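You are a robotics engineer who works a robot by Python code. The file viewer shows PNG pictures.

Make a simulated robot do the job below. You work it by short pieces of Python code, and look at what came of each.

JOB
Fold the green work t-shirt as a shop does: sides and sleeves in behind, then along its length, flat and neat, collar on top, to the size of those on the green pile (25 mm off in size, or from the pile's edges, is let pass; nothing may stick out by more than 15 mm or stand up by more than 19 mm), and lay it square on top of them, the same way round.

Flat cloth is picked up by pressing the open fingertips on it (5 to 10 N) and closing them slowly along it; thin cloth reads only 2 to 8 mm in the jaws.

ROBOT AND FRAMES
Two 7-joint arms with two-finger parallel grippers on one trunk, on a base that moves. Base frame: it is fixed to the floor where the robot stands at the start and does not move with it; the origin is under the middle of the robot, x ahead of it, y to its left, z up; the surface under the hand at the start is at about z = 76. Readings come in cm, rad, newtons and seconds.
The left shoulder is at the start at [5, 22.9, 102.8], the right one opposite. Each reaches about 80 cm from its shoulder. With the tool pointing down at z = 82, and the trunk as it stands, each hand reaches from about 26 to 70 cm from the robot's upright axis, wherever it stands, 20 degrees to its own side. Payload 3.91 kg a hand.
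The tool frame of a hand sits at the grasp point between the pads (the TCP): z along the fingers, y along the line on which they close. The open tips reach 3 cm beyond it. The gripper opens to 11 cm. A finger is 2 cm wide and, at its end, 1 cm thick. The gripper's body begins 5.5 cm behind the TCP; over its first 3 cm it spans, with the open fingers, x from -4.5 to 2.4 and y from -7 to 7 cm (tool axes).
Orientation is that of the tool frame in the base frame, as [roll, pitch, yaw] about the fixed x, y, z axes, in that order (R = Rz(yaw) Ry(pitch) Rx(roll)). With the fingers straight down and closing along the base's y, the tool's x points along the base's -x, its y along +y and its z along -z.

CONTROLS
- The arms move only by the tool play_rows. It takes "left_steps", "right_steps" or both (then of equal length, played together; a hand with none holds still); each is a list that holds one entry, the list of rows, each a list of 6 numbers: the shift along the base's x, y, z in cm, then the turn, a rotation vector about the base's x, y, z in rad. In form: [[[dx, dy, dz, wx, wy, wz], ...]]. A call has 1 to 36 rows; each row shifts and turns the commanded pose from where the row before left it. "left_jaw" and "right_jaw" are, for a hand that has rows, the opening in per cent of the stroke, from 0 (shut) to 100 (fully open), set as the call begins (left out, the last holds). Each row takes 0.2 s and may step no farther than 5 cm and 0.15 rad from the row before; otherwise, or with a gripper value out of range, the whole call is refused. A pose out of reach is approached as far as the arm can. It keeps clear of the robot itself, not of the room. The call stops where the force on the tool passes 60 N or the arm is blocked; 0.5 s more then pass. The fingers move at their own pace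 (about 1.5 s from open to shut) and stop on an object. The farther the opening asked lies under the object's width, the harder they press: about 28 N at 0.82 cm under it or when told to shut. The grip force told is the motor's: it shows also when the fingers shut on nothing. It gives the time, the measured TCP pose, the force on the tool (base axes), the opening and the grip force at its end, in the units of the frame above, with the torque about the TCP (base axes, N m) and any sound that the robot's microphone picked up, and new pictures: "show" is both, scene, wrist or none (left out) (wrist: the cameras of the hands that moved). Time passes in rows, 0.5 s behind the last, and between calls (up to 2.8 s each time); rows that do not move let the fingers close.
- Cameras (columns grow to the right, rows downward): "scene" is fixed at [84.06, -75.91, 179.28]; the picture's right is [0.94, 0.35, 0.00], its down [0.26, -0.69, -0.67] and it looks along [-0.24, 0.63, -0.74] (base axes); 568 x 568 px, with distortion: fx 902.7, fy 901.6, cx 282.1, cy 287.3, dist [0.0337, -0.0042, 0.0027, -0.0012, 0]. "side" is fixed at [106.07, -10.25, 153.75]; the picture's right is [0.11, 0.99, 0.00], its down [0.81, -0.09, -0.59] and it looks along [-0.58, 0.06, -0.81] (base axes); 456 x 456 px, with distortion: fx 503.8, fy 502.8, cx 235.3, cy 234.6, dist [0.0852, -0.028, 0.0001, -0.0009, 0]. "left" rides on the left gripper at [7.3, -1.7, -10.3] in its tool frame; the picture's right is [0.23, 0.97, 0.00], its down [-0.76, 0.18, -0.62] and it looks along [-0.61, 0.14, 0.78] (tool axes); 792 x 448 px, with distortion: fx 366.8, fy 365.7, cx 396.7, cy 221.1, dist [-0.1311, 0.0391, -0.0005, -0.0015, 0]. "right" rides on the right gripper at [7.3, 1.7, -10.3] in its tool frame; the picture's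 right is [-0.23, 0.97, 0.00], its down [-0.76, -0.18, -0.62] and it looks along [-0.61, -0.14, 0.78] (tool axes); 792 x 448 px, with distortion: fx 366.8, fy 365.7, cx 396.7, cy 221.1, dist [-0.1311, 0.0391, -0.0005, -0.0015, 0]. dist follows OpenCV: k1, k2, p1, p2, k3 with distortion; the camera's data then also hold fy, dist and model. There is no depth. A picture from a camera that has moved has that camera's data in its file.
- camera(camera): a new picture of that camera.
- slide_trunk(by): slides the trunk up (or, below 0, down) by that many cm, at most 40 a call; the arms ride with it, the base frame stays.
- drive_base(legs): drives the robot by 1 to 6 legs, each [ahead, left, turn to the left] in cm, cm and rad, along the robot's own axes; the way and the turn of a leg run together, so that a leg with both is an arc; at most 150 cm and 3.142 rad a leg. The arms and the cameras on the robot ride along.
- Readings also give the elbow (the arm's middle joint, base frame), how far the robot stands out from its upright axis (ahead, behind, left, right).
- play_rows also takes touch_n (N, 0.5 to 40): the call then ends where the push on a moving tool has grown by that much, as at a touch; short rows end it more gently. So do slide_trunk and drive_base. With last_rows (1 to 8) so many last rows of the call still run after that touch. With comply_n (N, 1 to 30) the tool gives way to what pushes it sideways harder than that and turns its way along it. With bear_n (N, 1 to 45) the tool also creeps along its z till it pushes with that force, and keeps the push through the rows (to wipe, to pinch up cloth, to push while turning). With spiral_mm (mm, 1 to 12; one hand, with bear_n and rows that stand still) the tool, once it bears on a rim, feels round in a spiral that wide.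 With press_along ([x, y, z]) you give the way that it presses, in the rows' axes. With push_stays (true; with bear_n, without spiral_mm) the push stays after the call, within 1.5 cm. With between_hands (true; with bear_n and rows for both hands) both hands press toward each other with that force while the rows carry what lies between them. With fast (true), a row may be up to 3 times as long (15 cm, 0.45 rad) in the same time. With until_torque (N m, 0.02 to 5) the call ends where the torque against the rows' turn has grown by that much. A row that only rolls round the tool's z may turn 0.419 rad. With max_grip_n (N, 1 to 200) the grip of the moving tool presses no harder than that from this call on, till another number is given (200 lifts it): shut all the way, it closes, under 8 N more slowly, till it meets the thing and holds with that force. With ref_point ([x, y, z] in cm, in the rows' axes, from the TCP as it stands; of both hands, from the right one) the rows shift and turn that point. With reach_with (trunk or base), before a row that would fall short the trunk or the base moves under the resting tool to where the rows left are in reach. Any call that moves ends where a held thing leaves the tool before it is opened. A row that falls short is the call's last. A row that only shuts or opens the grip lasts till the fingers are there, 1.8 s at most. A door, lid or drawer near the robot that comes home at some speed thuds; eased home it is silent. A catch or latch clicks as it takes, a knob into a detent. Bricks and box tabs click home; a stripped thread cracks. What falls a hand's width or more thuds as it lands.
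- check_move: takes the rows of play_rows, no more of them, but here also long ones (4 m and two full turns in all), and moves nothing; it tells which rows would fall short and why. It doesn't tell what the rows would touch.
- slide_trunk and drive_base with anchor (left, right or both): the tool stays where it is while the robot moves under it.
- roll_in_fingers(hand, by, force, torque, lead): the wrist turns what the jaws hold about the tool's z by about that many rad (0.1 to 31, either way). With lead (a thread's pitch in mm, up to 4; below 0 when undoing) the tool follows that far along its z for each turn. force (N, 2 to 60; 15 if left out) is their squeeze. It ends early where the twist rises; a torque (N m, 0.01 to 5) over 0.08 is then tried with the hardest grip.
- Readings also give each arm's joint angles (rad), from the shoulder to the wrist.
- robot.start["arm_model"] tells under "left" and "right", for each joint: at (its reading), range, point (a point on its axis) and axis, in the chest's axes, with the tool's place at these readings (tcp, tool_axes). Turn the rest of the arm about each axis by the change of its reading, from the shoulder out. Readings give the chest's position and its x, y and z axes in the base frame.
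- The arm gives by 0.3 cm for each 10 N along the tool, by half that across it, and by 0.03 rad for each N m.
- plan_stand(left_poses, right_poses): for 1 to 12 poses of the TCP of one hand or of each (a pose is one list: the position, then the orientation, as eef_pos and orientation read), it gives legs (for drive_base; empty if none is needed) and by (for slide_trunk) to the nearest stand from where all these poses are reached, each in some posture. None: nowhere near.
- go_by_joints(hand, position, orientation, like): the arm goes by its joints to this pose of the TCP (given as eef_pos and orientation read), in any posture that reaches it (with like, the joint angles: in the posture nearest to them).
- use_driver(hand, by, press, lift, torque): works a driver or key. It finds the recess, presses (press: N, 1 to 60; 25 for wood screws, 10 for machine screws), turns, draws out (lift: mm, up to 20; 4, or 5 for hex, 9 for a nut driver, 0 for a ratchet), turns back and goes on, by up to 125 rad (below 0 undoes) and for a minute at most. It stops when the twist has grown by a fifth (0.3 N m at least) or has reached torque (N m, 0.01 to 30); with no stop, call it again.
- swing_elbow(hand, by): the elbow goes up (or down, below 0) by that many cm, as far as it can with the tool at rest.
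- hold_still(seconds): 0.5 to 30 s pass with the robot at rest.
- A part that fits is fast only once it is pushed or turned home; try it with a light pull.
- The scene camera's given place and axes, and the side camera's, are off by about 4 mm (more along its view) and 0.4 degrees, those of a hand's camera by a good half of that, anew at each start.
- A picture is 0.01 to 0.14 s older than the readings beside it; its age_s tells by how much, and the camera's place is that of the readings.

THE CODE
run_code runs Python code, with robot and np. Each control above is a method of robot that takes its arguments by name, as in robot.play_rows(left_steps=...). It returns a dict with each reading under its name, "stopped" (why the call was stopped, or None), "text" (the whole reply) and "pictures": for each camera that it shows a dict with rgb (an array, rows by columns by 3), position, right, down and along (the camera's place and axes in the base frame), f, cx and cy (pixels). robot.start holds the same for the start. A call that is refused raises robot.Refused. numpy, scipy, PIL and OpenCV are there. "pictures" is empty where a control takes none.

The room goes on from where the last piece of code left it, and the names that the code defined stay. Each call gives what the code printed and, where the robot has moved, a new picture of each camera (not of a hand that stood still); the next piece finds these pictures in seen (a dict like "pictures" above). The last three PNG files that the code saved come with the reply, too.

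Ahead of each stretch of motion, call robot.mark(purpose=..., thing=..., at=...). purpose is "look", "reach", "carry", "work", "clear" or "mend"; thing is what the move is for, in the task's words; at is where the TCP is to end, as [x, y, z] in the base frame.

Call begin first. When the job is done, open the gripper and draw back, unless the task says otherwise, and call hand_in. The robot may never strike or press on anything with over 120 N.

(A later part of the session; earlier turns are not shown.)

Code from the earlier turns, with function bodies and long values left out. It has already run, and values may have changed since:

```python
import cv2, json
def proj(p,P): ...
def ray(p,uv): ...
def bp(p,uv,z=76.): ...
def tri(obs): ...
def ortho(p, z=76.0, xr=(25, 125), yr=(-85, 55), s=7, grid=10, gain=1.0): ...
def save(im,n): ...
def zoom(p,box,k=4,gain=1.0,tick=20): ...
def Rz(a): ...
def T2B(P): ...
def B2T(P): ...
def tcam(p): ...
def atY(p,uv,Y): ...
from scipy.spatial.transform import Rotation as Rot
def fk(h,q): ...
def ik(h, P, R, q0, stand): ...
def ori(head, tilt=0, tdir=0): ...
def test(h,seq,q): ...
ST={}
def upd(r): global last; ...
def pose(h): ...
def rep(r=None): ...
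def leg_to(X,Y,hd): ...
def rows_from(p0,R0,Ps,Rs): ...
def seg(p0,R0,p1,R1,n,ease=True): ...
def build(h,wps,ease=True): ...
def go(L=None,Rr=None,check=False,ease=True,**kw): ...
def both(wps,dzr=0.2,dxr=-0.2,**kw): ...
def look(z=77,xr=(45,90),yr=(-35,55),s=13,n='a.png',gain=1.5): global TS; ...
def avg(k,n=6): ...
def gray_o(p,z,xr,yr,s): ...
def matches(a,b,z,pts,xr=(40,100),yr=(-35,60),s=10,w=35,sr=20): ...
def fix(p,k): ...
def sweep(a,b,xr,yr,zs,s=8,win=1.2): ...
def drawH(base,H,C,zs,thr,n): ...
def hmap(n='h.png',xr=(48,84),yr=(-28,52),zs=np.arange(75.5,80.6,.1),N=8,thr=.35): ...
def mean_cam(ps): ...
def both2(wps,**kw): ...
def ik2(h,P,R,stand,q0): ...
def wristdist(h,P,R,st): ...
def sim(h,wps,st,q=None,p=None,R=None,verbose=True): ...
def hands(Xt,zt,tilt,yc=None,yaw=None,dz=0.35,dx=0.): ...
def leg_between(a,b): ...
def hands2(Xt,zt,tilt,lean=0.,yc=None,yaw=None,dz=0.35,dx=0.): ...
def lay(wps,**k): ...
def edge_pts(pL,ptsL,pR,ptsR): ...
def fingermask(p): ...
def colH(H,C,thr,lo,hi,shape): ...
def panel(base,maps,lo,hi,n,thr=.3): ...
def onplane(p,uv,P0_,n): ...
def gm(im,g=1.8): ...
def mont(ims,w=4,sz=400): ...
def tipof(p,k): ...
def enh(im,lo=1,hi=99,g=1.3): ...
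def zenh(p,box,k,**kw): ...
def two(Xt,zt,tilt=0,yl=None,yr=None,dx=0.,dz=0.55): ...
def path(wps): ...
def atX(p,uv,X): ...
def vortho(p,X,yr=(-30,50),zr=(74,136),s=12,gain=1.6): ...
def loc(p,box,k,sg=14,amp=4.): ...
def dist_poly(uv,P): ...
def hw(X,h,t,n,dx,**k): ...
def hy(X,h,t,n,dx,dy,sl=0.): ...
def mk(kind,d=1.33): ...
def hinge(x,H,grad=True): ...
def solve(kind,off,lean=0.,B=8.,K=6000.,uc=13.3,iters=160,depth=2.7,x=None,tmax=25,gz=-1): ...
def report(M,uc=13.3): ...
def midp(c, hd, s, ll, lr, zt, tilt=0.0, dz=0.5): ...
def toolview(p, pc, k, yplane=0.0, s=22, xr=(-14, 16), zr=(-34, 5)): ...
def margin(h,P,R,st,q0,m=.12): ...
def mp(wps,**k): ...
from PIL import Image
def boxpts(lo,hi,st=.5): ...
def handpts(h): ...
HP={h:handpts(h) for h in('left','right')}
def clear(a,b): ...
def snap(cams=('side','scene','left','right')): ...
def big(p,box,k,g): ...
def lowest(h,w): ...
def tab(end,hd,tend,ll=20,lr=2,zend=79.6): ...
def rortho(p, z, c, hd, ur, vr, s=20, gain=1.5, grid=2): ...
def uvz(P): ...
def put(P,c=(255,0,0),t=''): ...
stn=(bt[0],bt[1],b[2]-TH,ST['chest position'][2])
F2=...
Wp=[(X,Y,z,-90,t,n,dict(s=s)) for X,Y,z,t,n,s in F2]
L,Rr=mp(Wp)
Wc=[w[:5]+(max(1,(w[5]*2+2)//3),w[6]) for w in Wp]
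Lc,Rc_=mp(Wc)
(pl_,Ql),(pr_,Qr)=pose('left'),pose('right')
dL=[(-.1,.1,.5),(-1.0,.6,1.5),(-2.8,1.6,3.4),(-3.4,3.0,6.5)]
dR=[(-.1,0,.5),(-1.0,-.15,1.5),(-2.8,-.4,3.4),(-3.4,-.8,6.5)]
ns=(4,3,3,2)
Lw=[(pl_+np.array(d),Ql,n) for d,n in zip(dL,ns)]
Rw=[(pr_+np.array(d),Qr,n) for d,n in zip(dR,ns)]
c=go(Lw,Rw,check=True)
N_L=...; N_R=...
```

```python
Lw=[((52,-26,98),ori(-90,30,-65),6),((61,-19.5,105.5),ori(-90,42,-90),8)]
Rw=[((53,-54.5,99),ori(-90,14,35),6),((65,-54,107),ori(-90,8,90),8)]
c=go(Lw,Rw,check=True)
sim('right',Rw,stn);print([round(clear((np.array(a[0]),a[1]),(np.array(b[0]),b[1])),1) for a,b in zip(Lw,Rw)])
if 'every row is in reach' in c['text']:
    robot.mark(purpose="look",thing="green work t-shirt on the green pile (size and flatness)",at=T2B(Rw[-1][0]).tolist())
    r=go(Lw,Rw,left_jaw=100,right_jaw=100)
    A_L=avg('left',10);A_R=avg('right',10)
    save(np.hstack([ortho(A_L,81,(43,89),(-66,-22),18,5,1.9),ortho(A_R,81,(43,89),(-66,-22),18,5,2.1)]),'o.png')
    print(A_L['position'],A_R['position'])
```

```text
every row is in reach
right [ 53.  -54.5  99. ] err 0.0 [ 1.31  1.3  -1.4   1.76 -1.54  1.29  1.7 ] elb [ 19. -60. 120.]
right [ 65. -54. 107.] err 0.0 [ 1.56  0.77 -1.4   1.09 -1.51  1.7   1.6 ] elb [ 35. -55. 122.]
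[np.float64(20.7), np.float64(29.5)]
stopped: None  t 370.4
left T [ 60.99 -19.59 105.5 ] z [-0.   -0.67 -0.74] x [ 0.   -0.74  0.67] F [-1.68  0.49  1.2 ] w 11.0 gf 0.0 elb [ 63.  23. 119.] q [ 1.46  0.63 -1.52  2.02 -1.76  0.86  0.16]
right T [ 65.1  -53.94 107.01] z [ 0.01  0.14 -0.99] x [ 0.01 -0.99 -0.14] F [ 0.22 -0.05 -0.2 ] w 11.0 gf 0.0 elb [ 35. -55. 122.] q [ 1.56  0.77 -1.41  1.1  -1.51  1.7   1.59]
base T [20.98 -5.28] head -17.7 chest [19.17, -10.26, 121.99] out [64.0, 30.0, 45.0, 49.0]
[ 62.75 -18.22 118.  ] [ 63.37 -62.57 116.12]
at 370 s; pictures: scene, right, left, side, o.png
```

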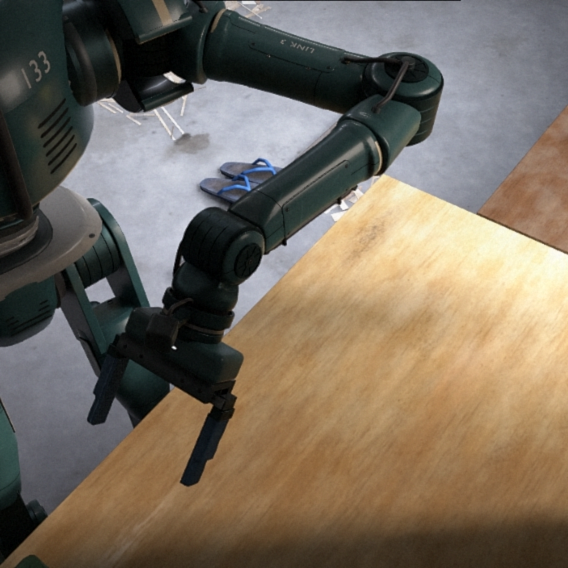

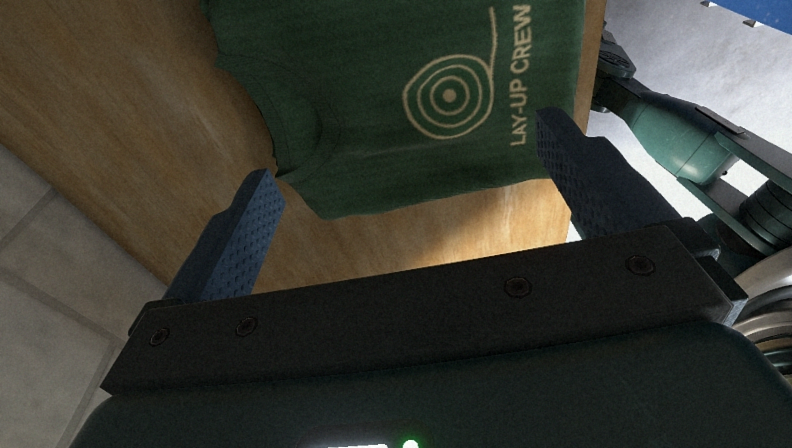

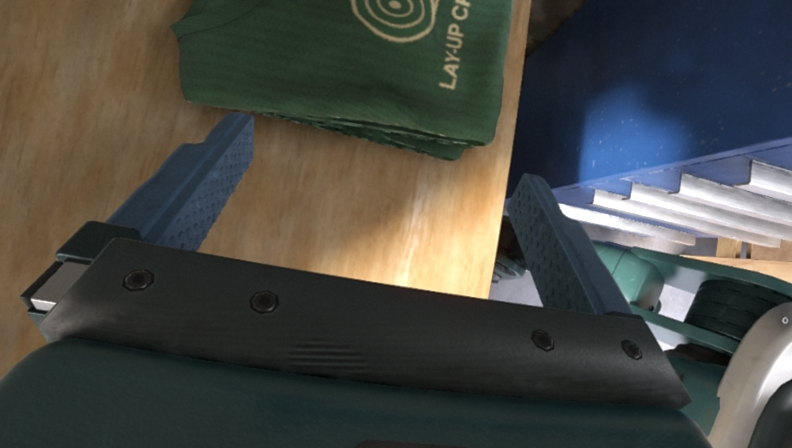

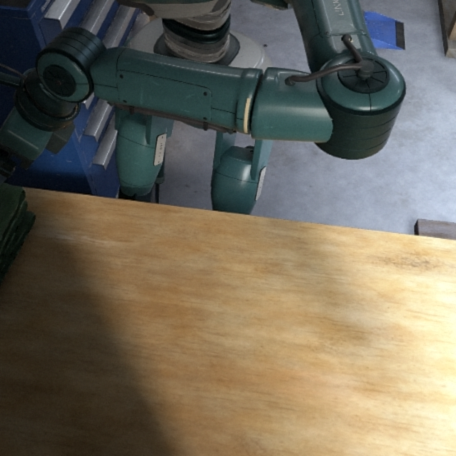

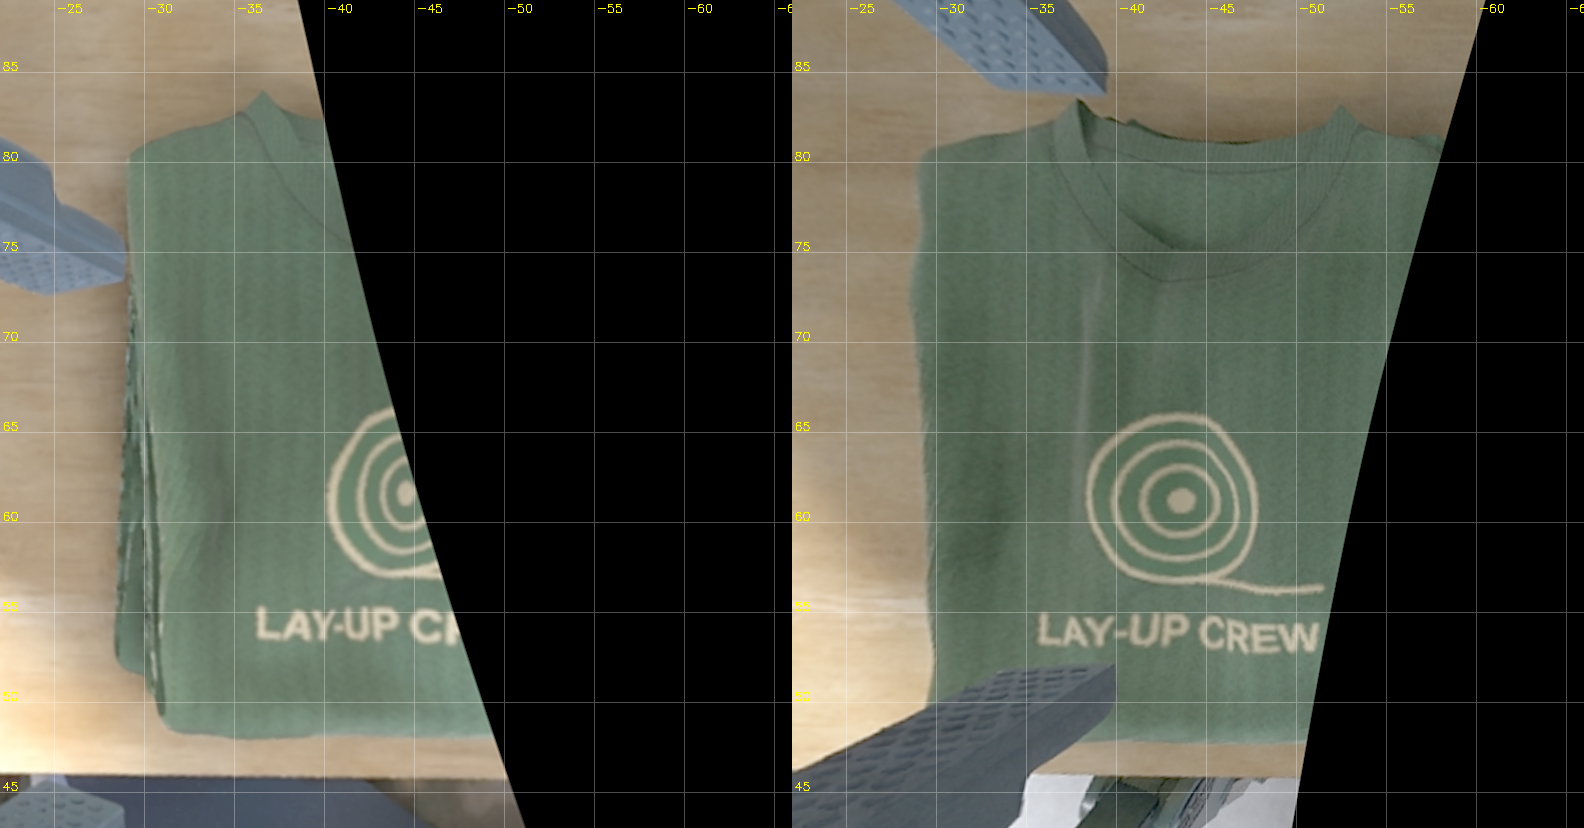

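```python
save(np.hstack([ortho(N_R,z,(43,89),(-64,-44),20,2,2.3) for z in (80,81,82)]),'o.png')
save(zoom(N_R,(20,0,460,160),4,2.4),'c.png')
print(N_R['position'])
zs=np.arange(78.5,84.1,.1)
H,C=sweep(A_R,N_R,(46,86),(-61,-27),zs,s=10,win=1.0)
drawH(ortho(A_R,81,(46,86),(-61,-27),20,5,2.1),H,C,zs,.35,'h.png')
```

```text
[ 41.51 -62.42  98.74]
at 370 s; pictures: o.png, c.png, h.png
```

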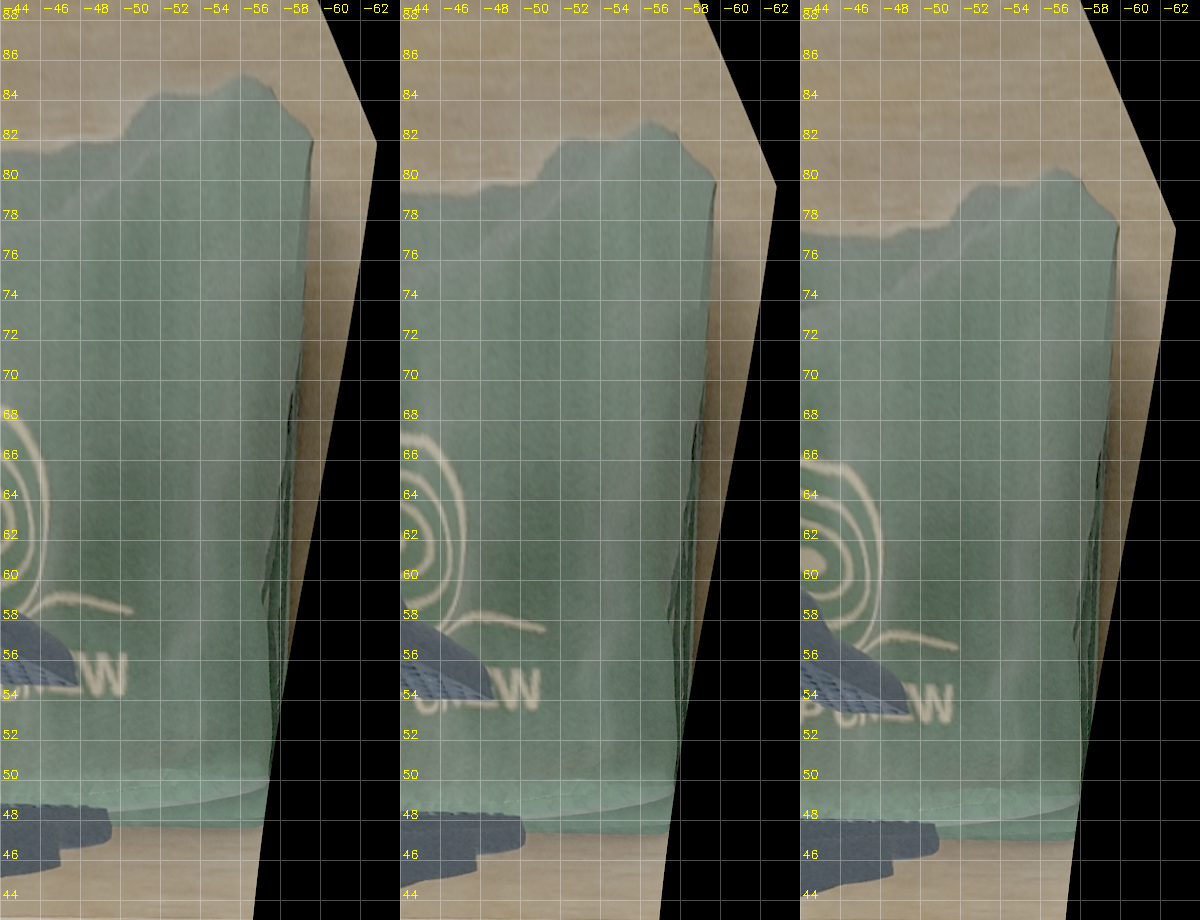

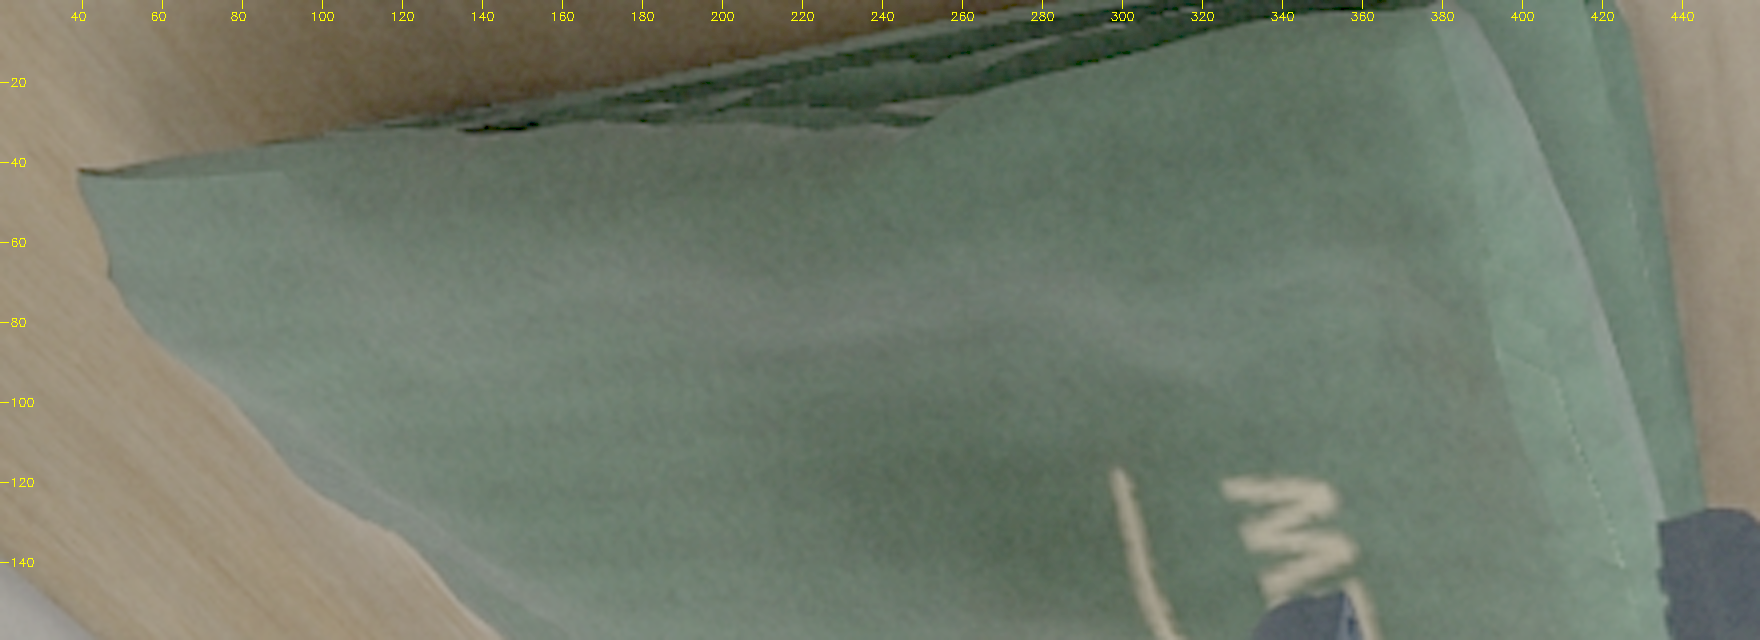

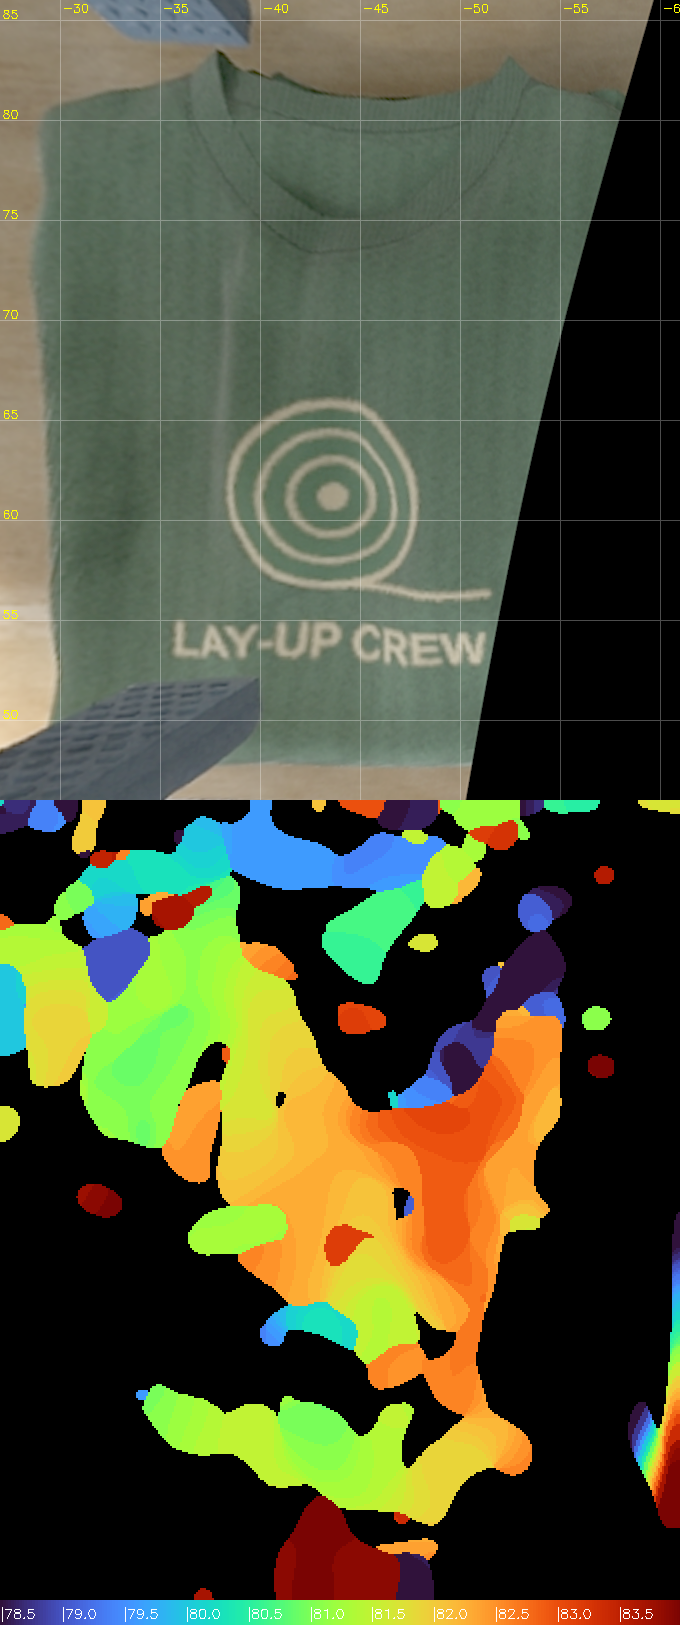

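```python
qR=np.array(ST['right_joint angles']);qL=np.array(ST['left_joint angles'])
def tcp(tip,Q): return np.array(tip,float)-3*Q[:,2]
def bodylow(h,P,Q,yr):
    A=HP[h][HP[h][:,2]<-5]@Q.T+P;m=(A[:,1]>yr[0])&(A[:,1]<yr[1]);return (A[m,2].min().round(1) if m.any() else None),A[:,2].min().round(1)
for hd in (0,180,-90):
  for t,td in ((30,0),(38,0),(45,0),(38,-12),(45,-12),(55,-10)):
    Q=ori(hd,t,td);P=tcp((79,-62.5,79.3),Q)
    e,q=margin('right',P,Q,stn,qR,.1);el=ik('right',P,Q,q,stn)[2]
    P2=tcp((79,-60.5,79.3),Q)
    print('R',hd,t,td,'e %.1f'%e,q.round(2),el.round(0),bodylow('right',P2,Q,(-59,-30)))
for hd in (0,180,-90):
  for t,td in ((20,0),(30,0),(38,0),(30,-20)):
    Q=ori(hd,t,td);P=tcp((79,-28.5,79.3),Q)
    e,q=margin('left',P,Q,stn,qL,.1);e2,q2=margin('right',P,Q,stn,qR,.1)
    print('L',hd,t,td,'e %.1f'%e,q.round(2),' by right e %.1f'%e2,q2.round(2),bodylow('left',P,Q,(-59,-30)))
```

```text
R 0 30 0 e 2.8 [ 1.14  0.33 -1.11  0.13 -1.57  0.75 -0.73] [ 43. -45. 110.] (np.float64(84.4), np.float64(84.4))
R 0 38 0 e 1.7 [ 1.1   0.34 -0.98  0.13 -1.5   0.65 -0.9 ] [ 42. -45. 109.] (np.float64(83.2), np.float64(83.2))
R 0 45 0 e 1.1 [ 1.05  0.35 -0.85  0.13 -1.39  0.59 -1.1 ] [ 41. -45. 108.] (np.float64(82.1), np.float64(82.1))
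R 0 38 -12 e 0.6 [ 1.11  0.31 -1.21  0.13 -1.49  0.55 -0.76] [ 42. -44. 109.] (np.float64(82.4), np.float64(82.4))
R 0 45 -12 e 0.0 [ 1.03  0.41 -1.2   0.34 -1.49  0.4  -0.71] [ 40. -47. 108.] (np.float64(81.2), np.float64(81.2))
R 0 55 -10 e 0.0 [ 1.16  0.45 -2.19  0.44 -2.36 -0.2   1.09] [ 40. -48. 109.] (np.float64(79.5), np.float64(79.5))
R 180 30 0 e 2.9 [ 1.14  0.33 -1.11  0.13 -1.58  0.75  2.41] [ 43. -45. 110.] (np.float64(85.1), np.float64(84.9))
R 180 38 0 e 1.7 [ 1.1   0.34 -0.99  0.13 -1.49  0.65  2.24] [ 42. -45. 109.] (np.float64(83.1), np.float64(82.9))
R 180 45 0 e 1.1 [ 1.05  0.35 -0.88  0.13 -1.37  0.59  2.04] [ 41. -45. 108.] (np.float64(81.3), np.float64(81.0))
R 180 38 -12 e 0.6 [ 1.11  0.31 -1.22  0.13 -1.47  0.55  2.39] [ 42. -44. 109.] (np.float64(83.0), np.float64(83.0))
R 180 45 -12 e 0.0 [ 1.04  0.42 -1.26  0.33 -1.43  0.39  2.43] [ 40. -47. 108.] (np.float64(81.2), np.float64(81.2))
R 180 55 -10 e 0.0 [ 0.92  0.46 -1.06  0.44 -1.21  0.26  2.07] [ 37. -47. 105.] (np.float64(78.3), np.float64(78.3))
R -90 30 0 e 2.8 [ 1.14  0.33 -1.11  0.13 -1.58  0.75  0.84] [ 43. -45. 110.] (np.float64(83.2), np.float64(83.2))
R -90 38 0 e 1.7 [ 1.1   0.34 -0.98  0.13 -1.49  0.65  0.67] [ 42. -45. 109.] (np.float64(81.7), np.float64(81.7))
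R -90 45 0 e 1.1 [ 1.05  0.35 -0.86  0.13 -1.38  0.59  0.47] [ 41. -45. 108.] (np.float64(80.4), np.float64(80.4))
R -90 38 -12 e 0.6 [ 1.11  0.31 -1.22  0.13 -1.48  0.55  0.82] [ 42. -44. 109.] (np.float64(81.2), np.float64(81.2))
R -90 45 -12 e 0.0 [ 1.03  0.41 -1.22  0.34 -1.47  0.4   0.86] [ 40. -47. 108.] (np.float64(79.8), np.float64(79.8))
R -90 55 -10 e 0.0 [ 0.9   0.45 -0.93  0.44 -1.35  0.28  0.53] [ 37. -47. 105.] (np.float64(77.9), np.float64(77.9))
L 0 20 0 e 1.5 [ 1.16 -0.3  -1.57  0.39 -2.18  1.07  1.17]  by right e 0.0 [ 1.22  0.13 -1.72  0.86 -1.92  0.9   0.58] (np.float64(85.7), np.float64(85.7))
L 0 30 0 e 0.4 [ 1.1  -0.3  -1.57  0.46 -2.45  1.06  1.35]  by right e 0.0 [ 1.22  0.23 -1.79  1.07 -2.17  0.75  0.86] (np.float64(84.4), np.float64(84.4))
L 0 38 0 e 0.0 [ 1.06 -0.3  -1.58  0.51 -2.67  1.07  1.5 ]  by right e 0.0 [ 1.19  0.29 -1.81  1.17 -2.46  0.68  1.1 ] (np.float64(83.2), np.float64(83.2))
L 0 30 -20 e 0.0 [ 1.14 -0.13 -1.67  0.71 -2.33  0.93  1.46]  by right e 0.0 [ 1.25  0.13 -1.88  1.01 -2.24  0.9   0.96] (np.float64(85.1), np.float64(83.3))
L 180 20 0 e 1.5 [ 1.16 -0.3  -1.57  0.39 -2.18  1.07 -1.97]  by right e 6.1 [ 1.22 -0.17 -2.47  0.13 -0.59  0.82  2.9 ] (np.float64(86.4), np.float64(86.4))
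L 180 30 0 e 0.4 [ 1.1  -0.3  -1.57  0.46 -2.45  1.06 -1.79]  by right e 7.3 [ 1.18 -0.18 -2.47  0.13 -0.58  0.63  2.9 ] (np.float64(85.1), np.float64(84.9))
L 180 38 0 e 0.0 [ 1.06 -0.3  -1.59  0.51 -2.66  1.06 -1.64]  by right e 7.9 [ 1.38  0.1  -2.47  0.84 -0.56  0.09  2.9 ] (np.float64(83.1), np.float64(82.9))
L 180 30 -20 e 0.0 [ 1.28 -0.17 -2.05  0.71 -2.01  0.81 -1.57]  by right e 10.0 [ 1.18 -0.18 -2.47  0.13 -0.7   0.64  2.9 ] (np.float64(86.0), np.float64(84.2))
L -90 20 0 e 1.5 [ 1.16 -0.3  -1.57  0.39 -2.18  1.07 -0.4 ]  by right e 0.0 [ 1.16  0.14 -1.58  0.86 -2.04  0.96  2.12] (np.float64(84.9), np.float64(84.9))
L -90 30 0 e 0.4 [ 1.1  -0.3  -1.57  0.46 -2.45  1.06 -0.22]  by right e 0.0 [ 1.07  0.24 -1.5   1.07 -2.33  0.87  2.29] (np.float64(83.2), np.float64(83.2))
L -90 38 0 e 0.0 [ 1.06 -0.3  -1.59  0.51 -2.66  1.06 -0.07]  by right e 0.0 [ 0.96  0.29 -1.4   1.17 -2.59  0.81  2.4 ] (np.float64(81.7), np.float64(81.7))
L -90 30 -20 e 0.0 [ 1.22 -0.15 -1.9   0.71 -2.14  0.86 -0.04]  by right e 0.0 [ 1.12  0.15 -1.61  1.01 -2.42  1.    2.41] (np.float64(91.2), np.float64(82.6))
at 370 s; pictures: none, as the robot has not moved
```

```python
robot.mark(purpose="mend",thing="green work t-shirt (pat the flared shoulder edges in flush with the pile)",at=T2B([76.5,-61.5,82]).tolist())
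r=robot.slide_trunk(by=-5);rep(r)
stn=(stn[0],stn[1],stn[2],ST['chest position'][2])
QR=ori(0,38,-6);QL=ori(0,36,0)
Lw=[((68,-27,101),QL,14)];Rw=[((68.5,-53,101),QR,14)]
c=go(Lw,Rw,check=True)
print(sim('right',Rw+[(tcp((78.5,-63,88),QR),QR,6),(tcp((78.5,-62.6,79.7),QR),QR,4)],stn)[0])
print(sim('left',Lw+[(tcp((78.5,-26,88),QL),QL,6),(tcp((78.5,-26.5,79.7),QL),QL,4),(tcp((78.5,-29.8,79.7),QL),QL,4)],stn)[0])
if 'every row is in reach' in c['text']:
    r=go(Lw,Rw)
    B_L=avg('left',10);B_R=avg('right',10)
    save(np.hstack([ortho(B_L,81,(52,88),(-66,-22),18,5,1.9),ortho(B_R,81,(52,88),(-66,-22),18,5,2.1)]),'o.png')
    print(B_L['position'],B_R['position'])
```

```text
stopped: None  t 371.6
left T [ 60.97 -19.6  100.5 ] z [-0.   -0.67 -0.74] x [ 0.   -0.74  0.67] F [-1.9   0.54  1.5 ] w 11.0 gf 0.0 elb [ 63.  23. 114.] q [ 1.48  0.63 -1.54  2.02 -1.76  0.85  0.17]
right T [ 65.07 -53.93 102.05] z [ 0.01  0.14 -0.99] x [ 0.01 -0.99 -0.14] F [0.  0.  0.5] w 11.0 gf 0.0 elb [ 35. -55. 117.] q [ 1.56  0.78 -1.41  1.1  -1.51  1.7   1.59]
base T [20.98 -5.28] head -17.7 chest [19.16, -10.26, 116.9] out [64.0, 30.0, 45.0, 49.0]
every row is in reach
right [ 68.5 -53.  101. ] err 0.0 [ 1.48  1.04 -1.47  1.64 -1.9   0.99  0.37] elb [ 28. -58. 115.]
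right [ 76.66 -62.81  90.36] err 0.0 [ 1.29  0.68 -1.4   0.78 -1.61  0.76 -0.27] elb [ 37. -53. 110.]
right [ 76.66 -62.41  82.06] err 0.0 [ 1.16  0.54 -1.34  0.52 -1.52  0.64 -0.48] elb [ 39. -50. 106.]
[ 1.16  0.54 -1.34  0.52 -1.52  0.64 -0.48]
left [ 68. -27. 101.] err 0.0 [ 1.5  -0.03 -1.51  1.44 -2.27  1.74  1.71] elb [ 61.   3. 115.]
left [ 76.74 -26.    90.43] err 0.0 [ 1.36 -0.02 -1.63  1.13 -2.38  1.4   1.57] elb [ 61.   3. 110.]
left [ 76.74 -26.5   82.13] err 0.0 [ 1.22 -0.1  -1.7   0.92 -2.46  1.24  1.59] elb [ 58.   1. 106.]
left [ 76.74 -29.8   82.13] err 0.0 [ 1.21 -0.26 -1.69  0.68 -2.44  1.18  1.52] elb [ 56.  -3. 106.]
[ 1.21 -0.26 -1.69  0.68 -2.44  1.18  1.52]
Traceback (most recent call last):
  File "code163", line 10, in <module>
    r=go(Lw,Rw)
  File "code9", line 25, in go
    r=robot.play_rows(**a,**kw);rep(r);return r
Refused: row 6 steps farther than a row can; nothing moved
at 372 s; pictures: scene, right, left, side
```

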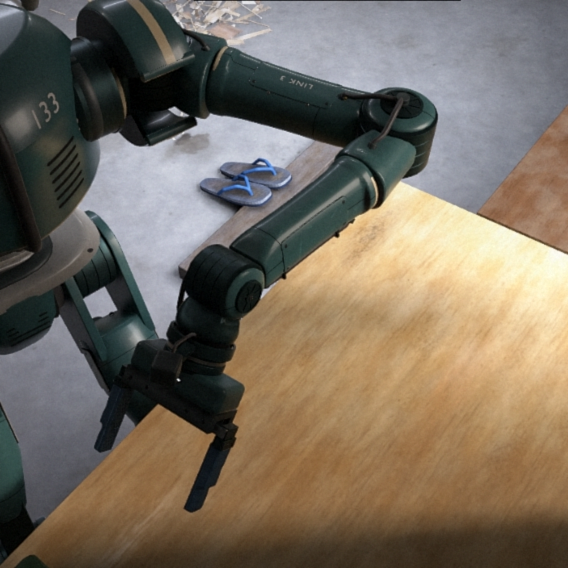

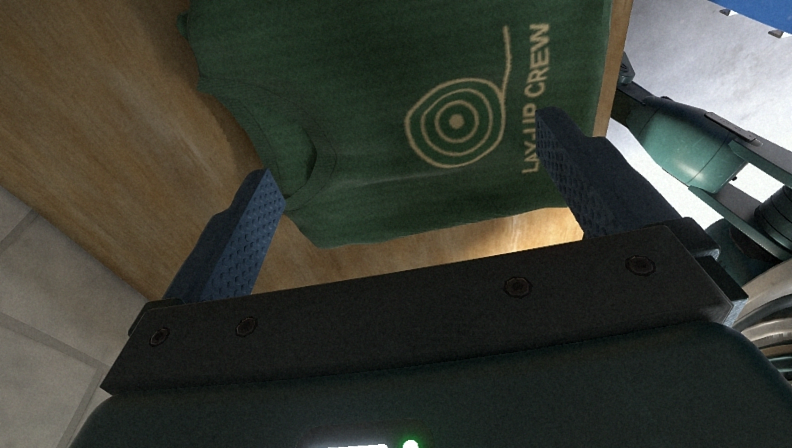

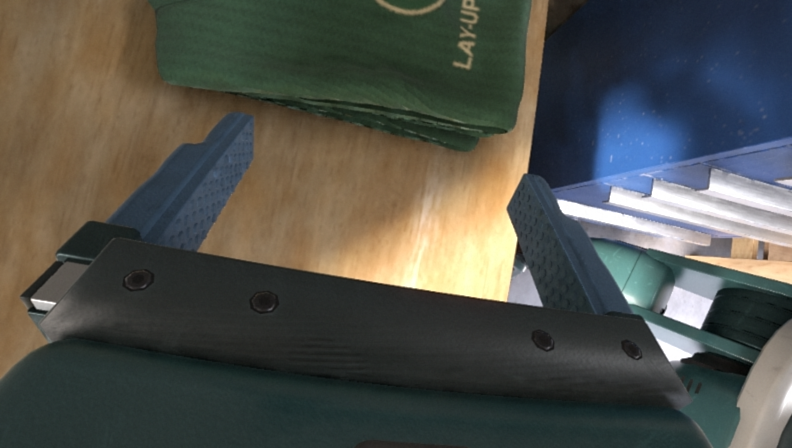

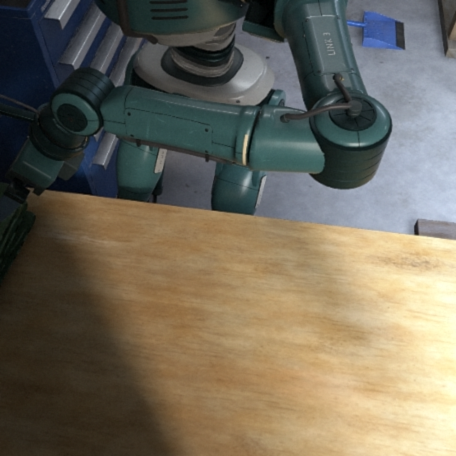

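```python
A2_L=avg('left',10);A2_R=avg('right',10)
Lw=[((68,-27,101),QL,18)];Rw=[((68.5,-53,101),QR,18)]
print(np.linalg.norm(np.array(build('left',Lw))[:,3:],axis=1).max(),np.linalg.norm(np.array(build('right',Rw))[:,3:],axis=1).max())
c=go(Lw,Rw,check=True)
if 'every row is in reach' in c['text']:
    r=go(Lw,Rw)
    B_L=avg('left',10);B_R=avg('right',10)
    save(np.hstack([ortho(B_L,81,(52,88),(-66,-22),18,5,1.9),ortho(B_R,81,(52,88),(-66,-22),18,5,2.1)]),'o.png')
    print(B_L['position'],B_R['position'])
```

```text
0.11206581690012547 0.12249104347360083
every row is in reach
stopped: None  t 375.6
left T [ 67.97 -26.99 101.  ] z [ 0.58  0.   -0.81] x [ 0.81 -0.    0.58] F [-0.29 -0.49  1.  ] w 11.0 gf 0.1 elb [ 61.   3. 115.] q [ 1.51 -0.04 -1.52  1.44 -2.25  1.73  1.72]
right T [ 68.57 -53.03 100.99] z [ 0.61 -0.07 -0.79] x [0.79 0.02 0.61] F [-0.61 -0.05  0.2 ] w 11.0 gf 0.0 elb [ 28. -58. 115.] q [ 1.45  1.04 -1.44  1.64 -1.92  1.    0.37]
base T [20.98 -5.29] head -17.7 chest [19.15, -10.24, 116.84] out [64.0, 30.0, 30.0, 55.0]
[ 67.92 -25.41 113.58] [ 68.04 -53.8  113.64]
at 376 s; pictures: scene, right, left, side, o.png
```

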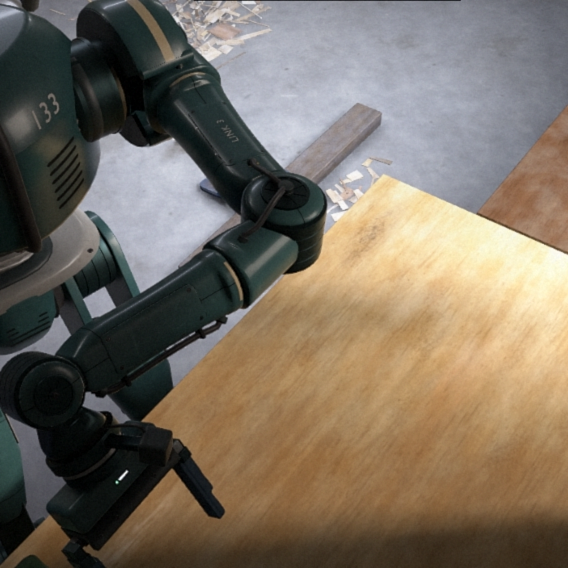

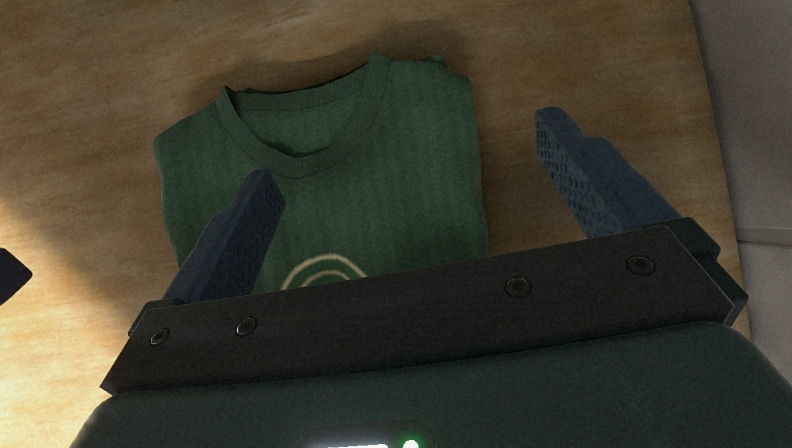

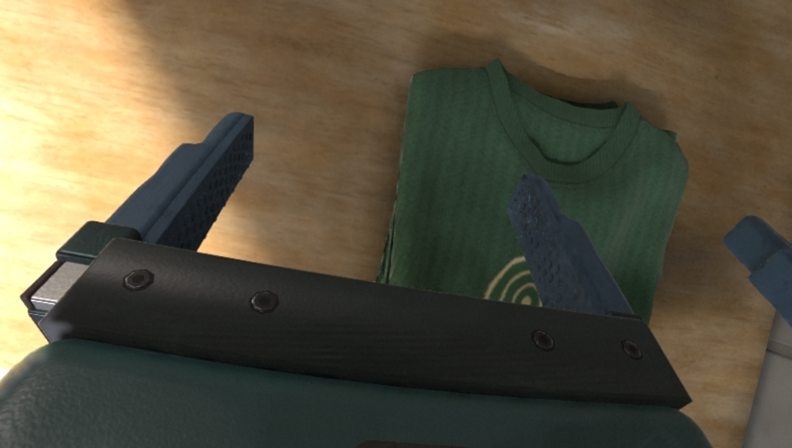

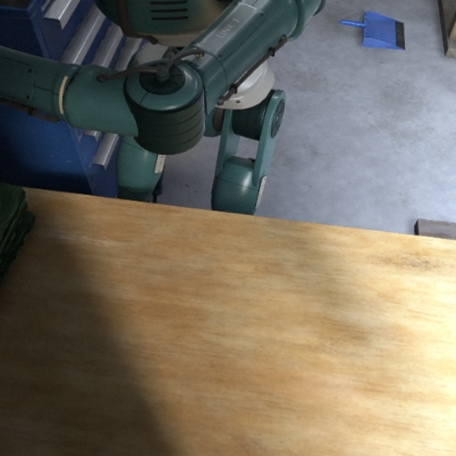

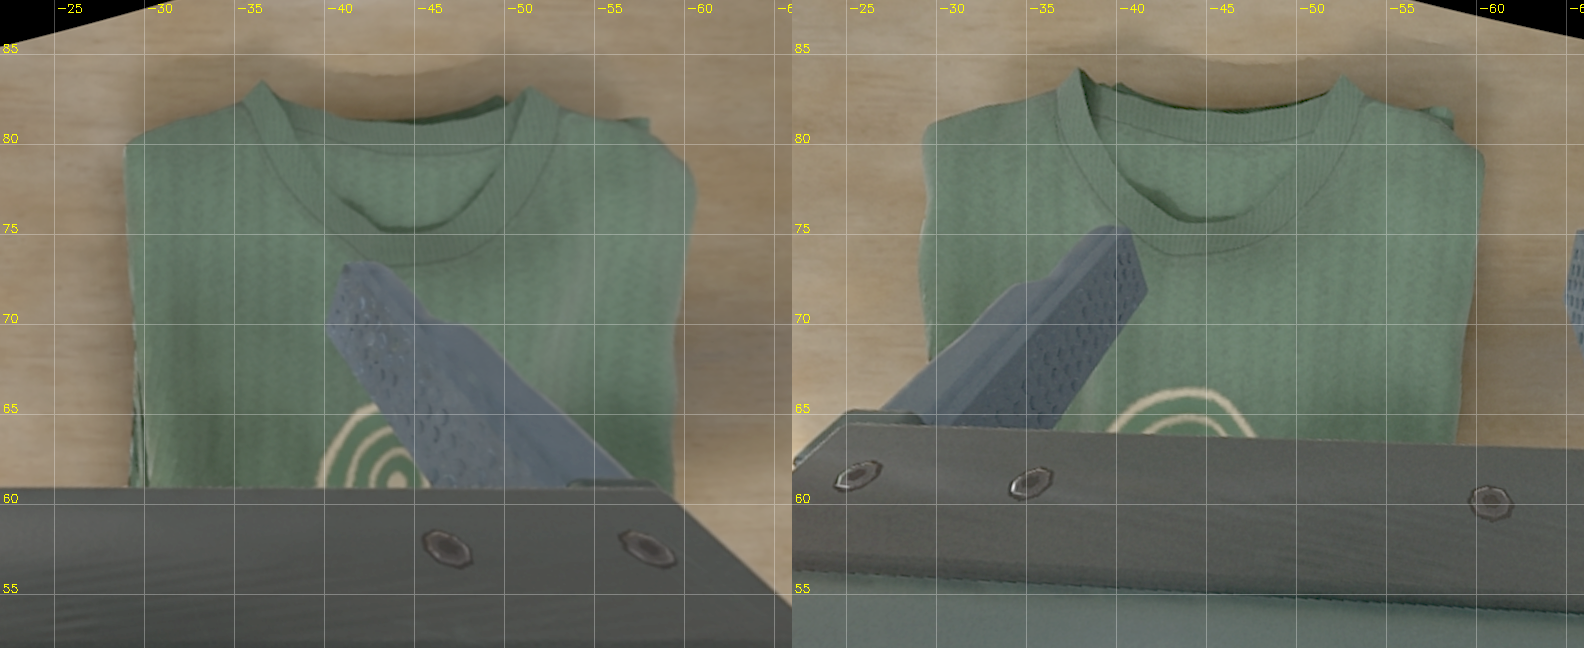

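```python
from scipy.optimize import least_squares
def woodmask(im):
    f=im.astype(np.float32)+1
    return ((f[...,0]>f[...,1]*1.12)&(f[...,1]>f[...,2]*1.1)&(f.sum(2)>60)).astype(np.uint8)
def tmatch(a,b,xr=(46,100),yr=(-76,-5),s=10,z=76,half=24,sr=16,step=20,thr=.6):
    ia=ortho(a,z,xr,yr,s,0);ib=ortho(b,z,xr,yr,s,0)
    m=cv2.erode(woodmask(cv2.GaussianBlur(ia,(0,0),1.5))&woodmask(cv2.GaussianBlur(ib,(0,0),1.5)),np.ones((2*half+7,2*half+7),np.uint8))
    def hp(i):
        g=np.log(i.astype(np.float32).mean(2)+6);return cv2.GaussianBlur(g,(0,0),1.2)-cv2.GaussianBlur(g,(0,0),5)
    ga,gb=hp(ia),hp(ib);out=[];M=half+sr
    for r_ in range(M,ia.shape[0]-M,step):
        for c_ in range(M,ia.shape[1]-M,step):
            if not m[r_,c_]: continue
            R_=cv2.matchTemplate(gb[r_-M:r_+M+1,c_-M:c_+M+1],ga[r_-half:r_+half+1,c_-half:c_+half+1],cv2.TM_CCOEFF_NORMED)
            i,j=np.unravel_index(R_.argmax(),R_.shape)
            if R_[i,j]<thr or i in(0,2*sr) or j in(0,2*sr): continue
            di=.5*(R_[i-1,j]-R_[i+1,j])/(R_[i-1,j]-2*R_[i,j]+R_[i+1,j]);dj=.5*(R_[i,j-1]-R_[i,j+1])/(R_[i,j-1]-2*R_[i,j]+R_[i,j+1])
            Pa=np.array([xr[1]-(r_+.5)/s,yr[1]-(c_+.5)/s,z]);Pb=Pa-np.array([(i+di-sr)/s,(j+dj-sr)/s,0])
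            out.append((Pa,proj(b,Pb)))
    return out
def adj(p,x):
    q=dict(p);Rm=Rot.from_rotvec(x[3:]).as_matrix();q['position']=p['position']+x[:3]
    for k in('right','down','along'):q[k]=Rm@p[k]
    return q
def align(ref,b,**k):
    ms=tmatch(ref,b,**k)
    if len(ms)<6: print('few',len(ms));return b
    P=np.array([m[0] for m in ms]);uv=np.array([m[1] for m in ms])
    f=lambda x:np.r_[(proj(adj(b,x),P)-uv).ravel()/.7,x[:3]/.4,x[3:]/.007]
    r=least_squares(f,np.zeros(6),loss='soft_l1');res=(proj(adj(b,r.x),P)-uv)
    print(len(ms),'dpos',r.x[:3].round(2),'drot',np.degrees(r.x[3:]).round(2),'med res px',np.median(np.linalg.norm(res,axis=1)).round(2))
    return adj(b,r.x)
cB_L=align(B_R,B_L);cA_R=align(B_R,A_R);cA2_R=align(B_R,A2_R);cN_R=align(cA2_R,N_R,thr=.5);cA_L=align(cB_L,A_L);cN_L=align(cA_L,N_L,thr=.5)
def gmask(im):
    f=cv2.GaussianBlur(im,(0,0),1.5).astype(np.float32)+1
    return ((f[...,1]>f[...,0]*1.08)&(f[...,1]>f[...,2]*1.08)).astype(np.float32)
def msweep(views,xr,yr,zs,s=10,win=.9,pairs=None):
    G=lambda x:cv2.GaussianBlur(x,(0,0),s*win);sc=[];ws=[]
    for z in zs:
        gs=[];mk=[]
        for v in views:
            im=ortho(v,z,xr,yr,s,0);f=im.astype(np.float32)
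            m=((f[...,1]>f[...,2]*1.05)&(f.sum(2)>20)).astype(np.float32);m=(cv2.GaussianBlur(m,(0,0),2)>.8).astype(np.float32)
            g=np.log(f.mean(2)+8);g=cv2.GaussianBlur(g,(0,0),s*.1)-cv2.GaussianBlur(g,(0,0),s*.4)
            gs.append(m*g/np.sqrt(cv2.GaussianBlur(g*g,(0,0),s*.4)+1e-6));mk.append(m)
        num=0;den=0
        for i in range(len(views)):
            for j in range(i):
                num=num+G(gs[i]*gs[j]);den=den+np.sqrt(G(gs[i]**2*mk[j])*G(gs[j]**2*mk[i])+1e-9)
        sc.append(num/(den+.2))
    sc=np.array(sc);return np.array(zs)[sc.argmax(0)],sc.max(0)
zs=np.arange(79,84.1,.1)
H,C=msweep([B_R,cB_L,cA_R,cA2_R,cA_L,cN_R,cN_L],(46,86),(-63,-26),zs)
drawH(ortho(cA2_R,81.5,(46,86),(-63,-26),20,5,2.1),H,C,zs,.15,'h.png')
im=np.array(Image.open('h.png'));save(np.hstack([np.vstack([im[:800],im[1600:]]),im[800:]]),'h.png')
```

```text
42 dpos [ 0.39 -0.82 -0.21] drot [ 0.06 -0.54 -0.14] med res px 0.32
72 dpos [ 0.47 -0.27 -0.1 ] drot [ 0.06 -0.25 -0.11] med res px 0.15
15 dpos [ 0.33 -0.12  0.02] drot [-0.08 -0.28 -0.28] med res px 0.1
few 5
23 dpos [ 0.41 -0.51 -0.54] drot [-0.18 -0.26 -0.43] med res px 0.18
12 dpos [ 0.62 -0.54  0.29] drot [-0.03 -0.25 -0.29] med res px 0.23
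at 376 s; pictures: h.png
```

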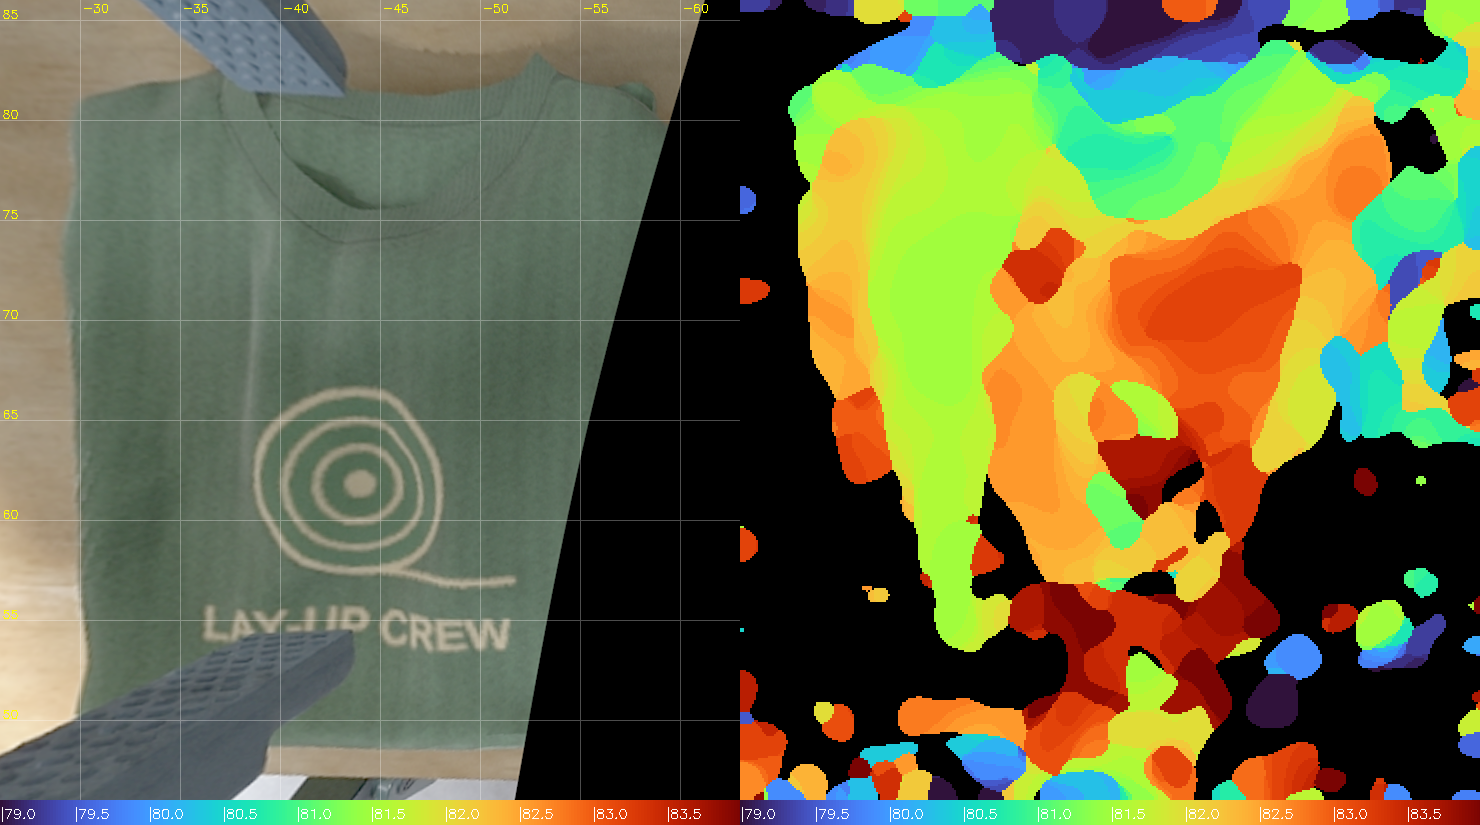

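```python
def showH(H,C,base,xr,yr,zs,thr,n):
    drawH(ortho(base,81.5,xr,yr,20,5,2.1),H,C,zs,thr,n);im=np.array(Image.open(n));h=(im.shape[0]-25)//2
    col=im[h:].copy()
    for x in np.arange(xr[0]+2,xr[1]-1,2.5):
        for y in np.arange(yr[0]+2,yr[1]-1,2.5):
            i=int((xr[1]-x)*H.shape[0]/(xr[1]-xr[0]));j=int((yr[1]-y)*H.shape[1]/(yr[1]-yr[0]))
            if C[i,j]>thr: cv2.putText(col,'%.1f'%(H[i,j]-80),(int((yr[1]-y)*20)-12,int((xr[1]-x)*20)+4),0,.42,(0,0,0),1)
    save(np.hstack([np.vstack([im[:h],im[-25:]]),col]),n)
xr,yr=(46,86),(-63,-26)
H,C=msweep([B_R,cB_L,cA_R,cA2_R],xr,yr,zs,win=.8);showH(H,C,cA_R,xr,yr,zs,.2,'h.png')
H2,C2=msweep([A_R,A2_R],xr,yr,zs,win=1.0);showH(H2,C2,A_R,xr,yr,zs,.3,'h2.png')
```

```text
at 376 s; pictures: h.png, h2.png
```

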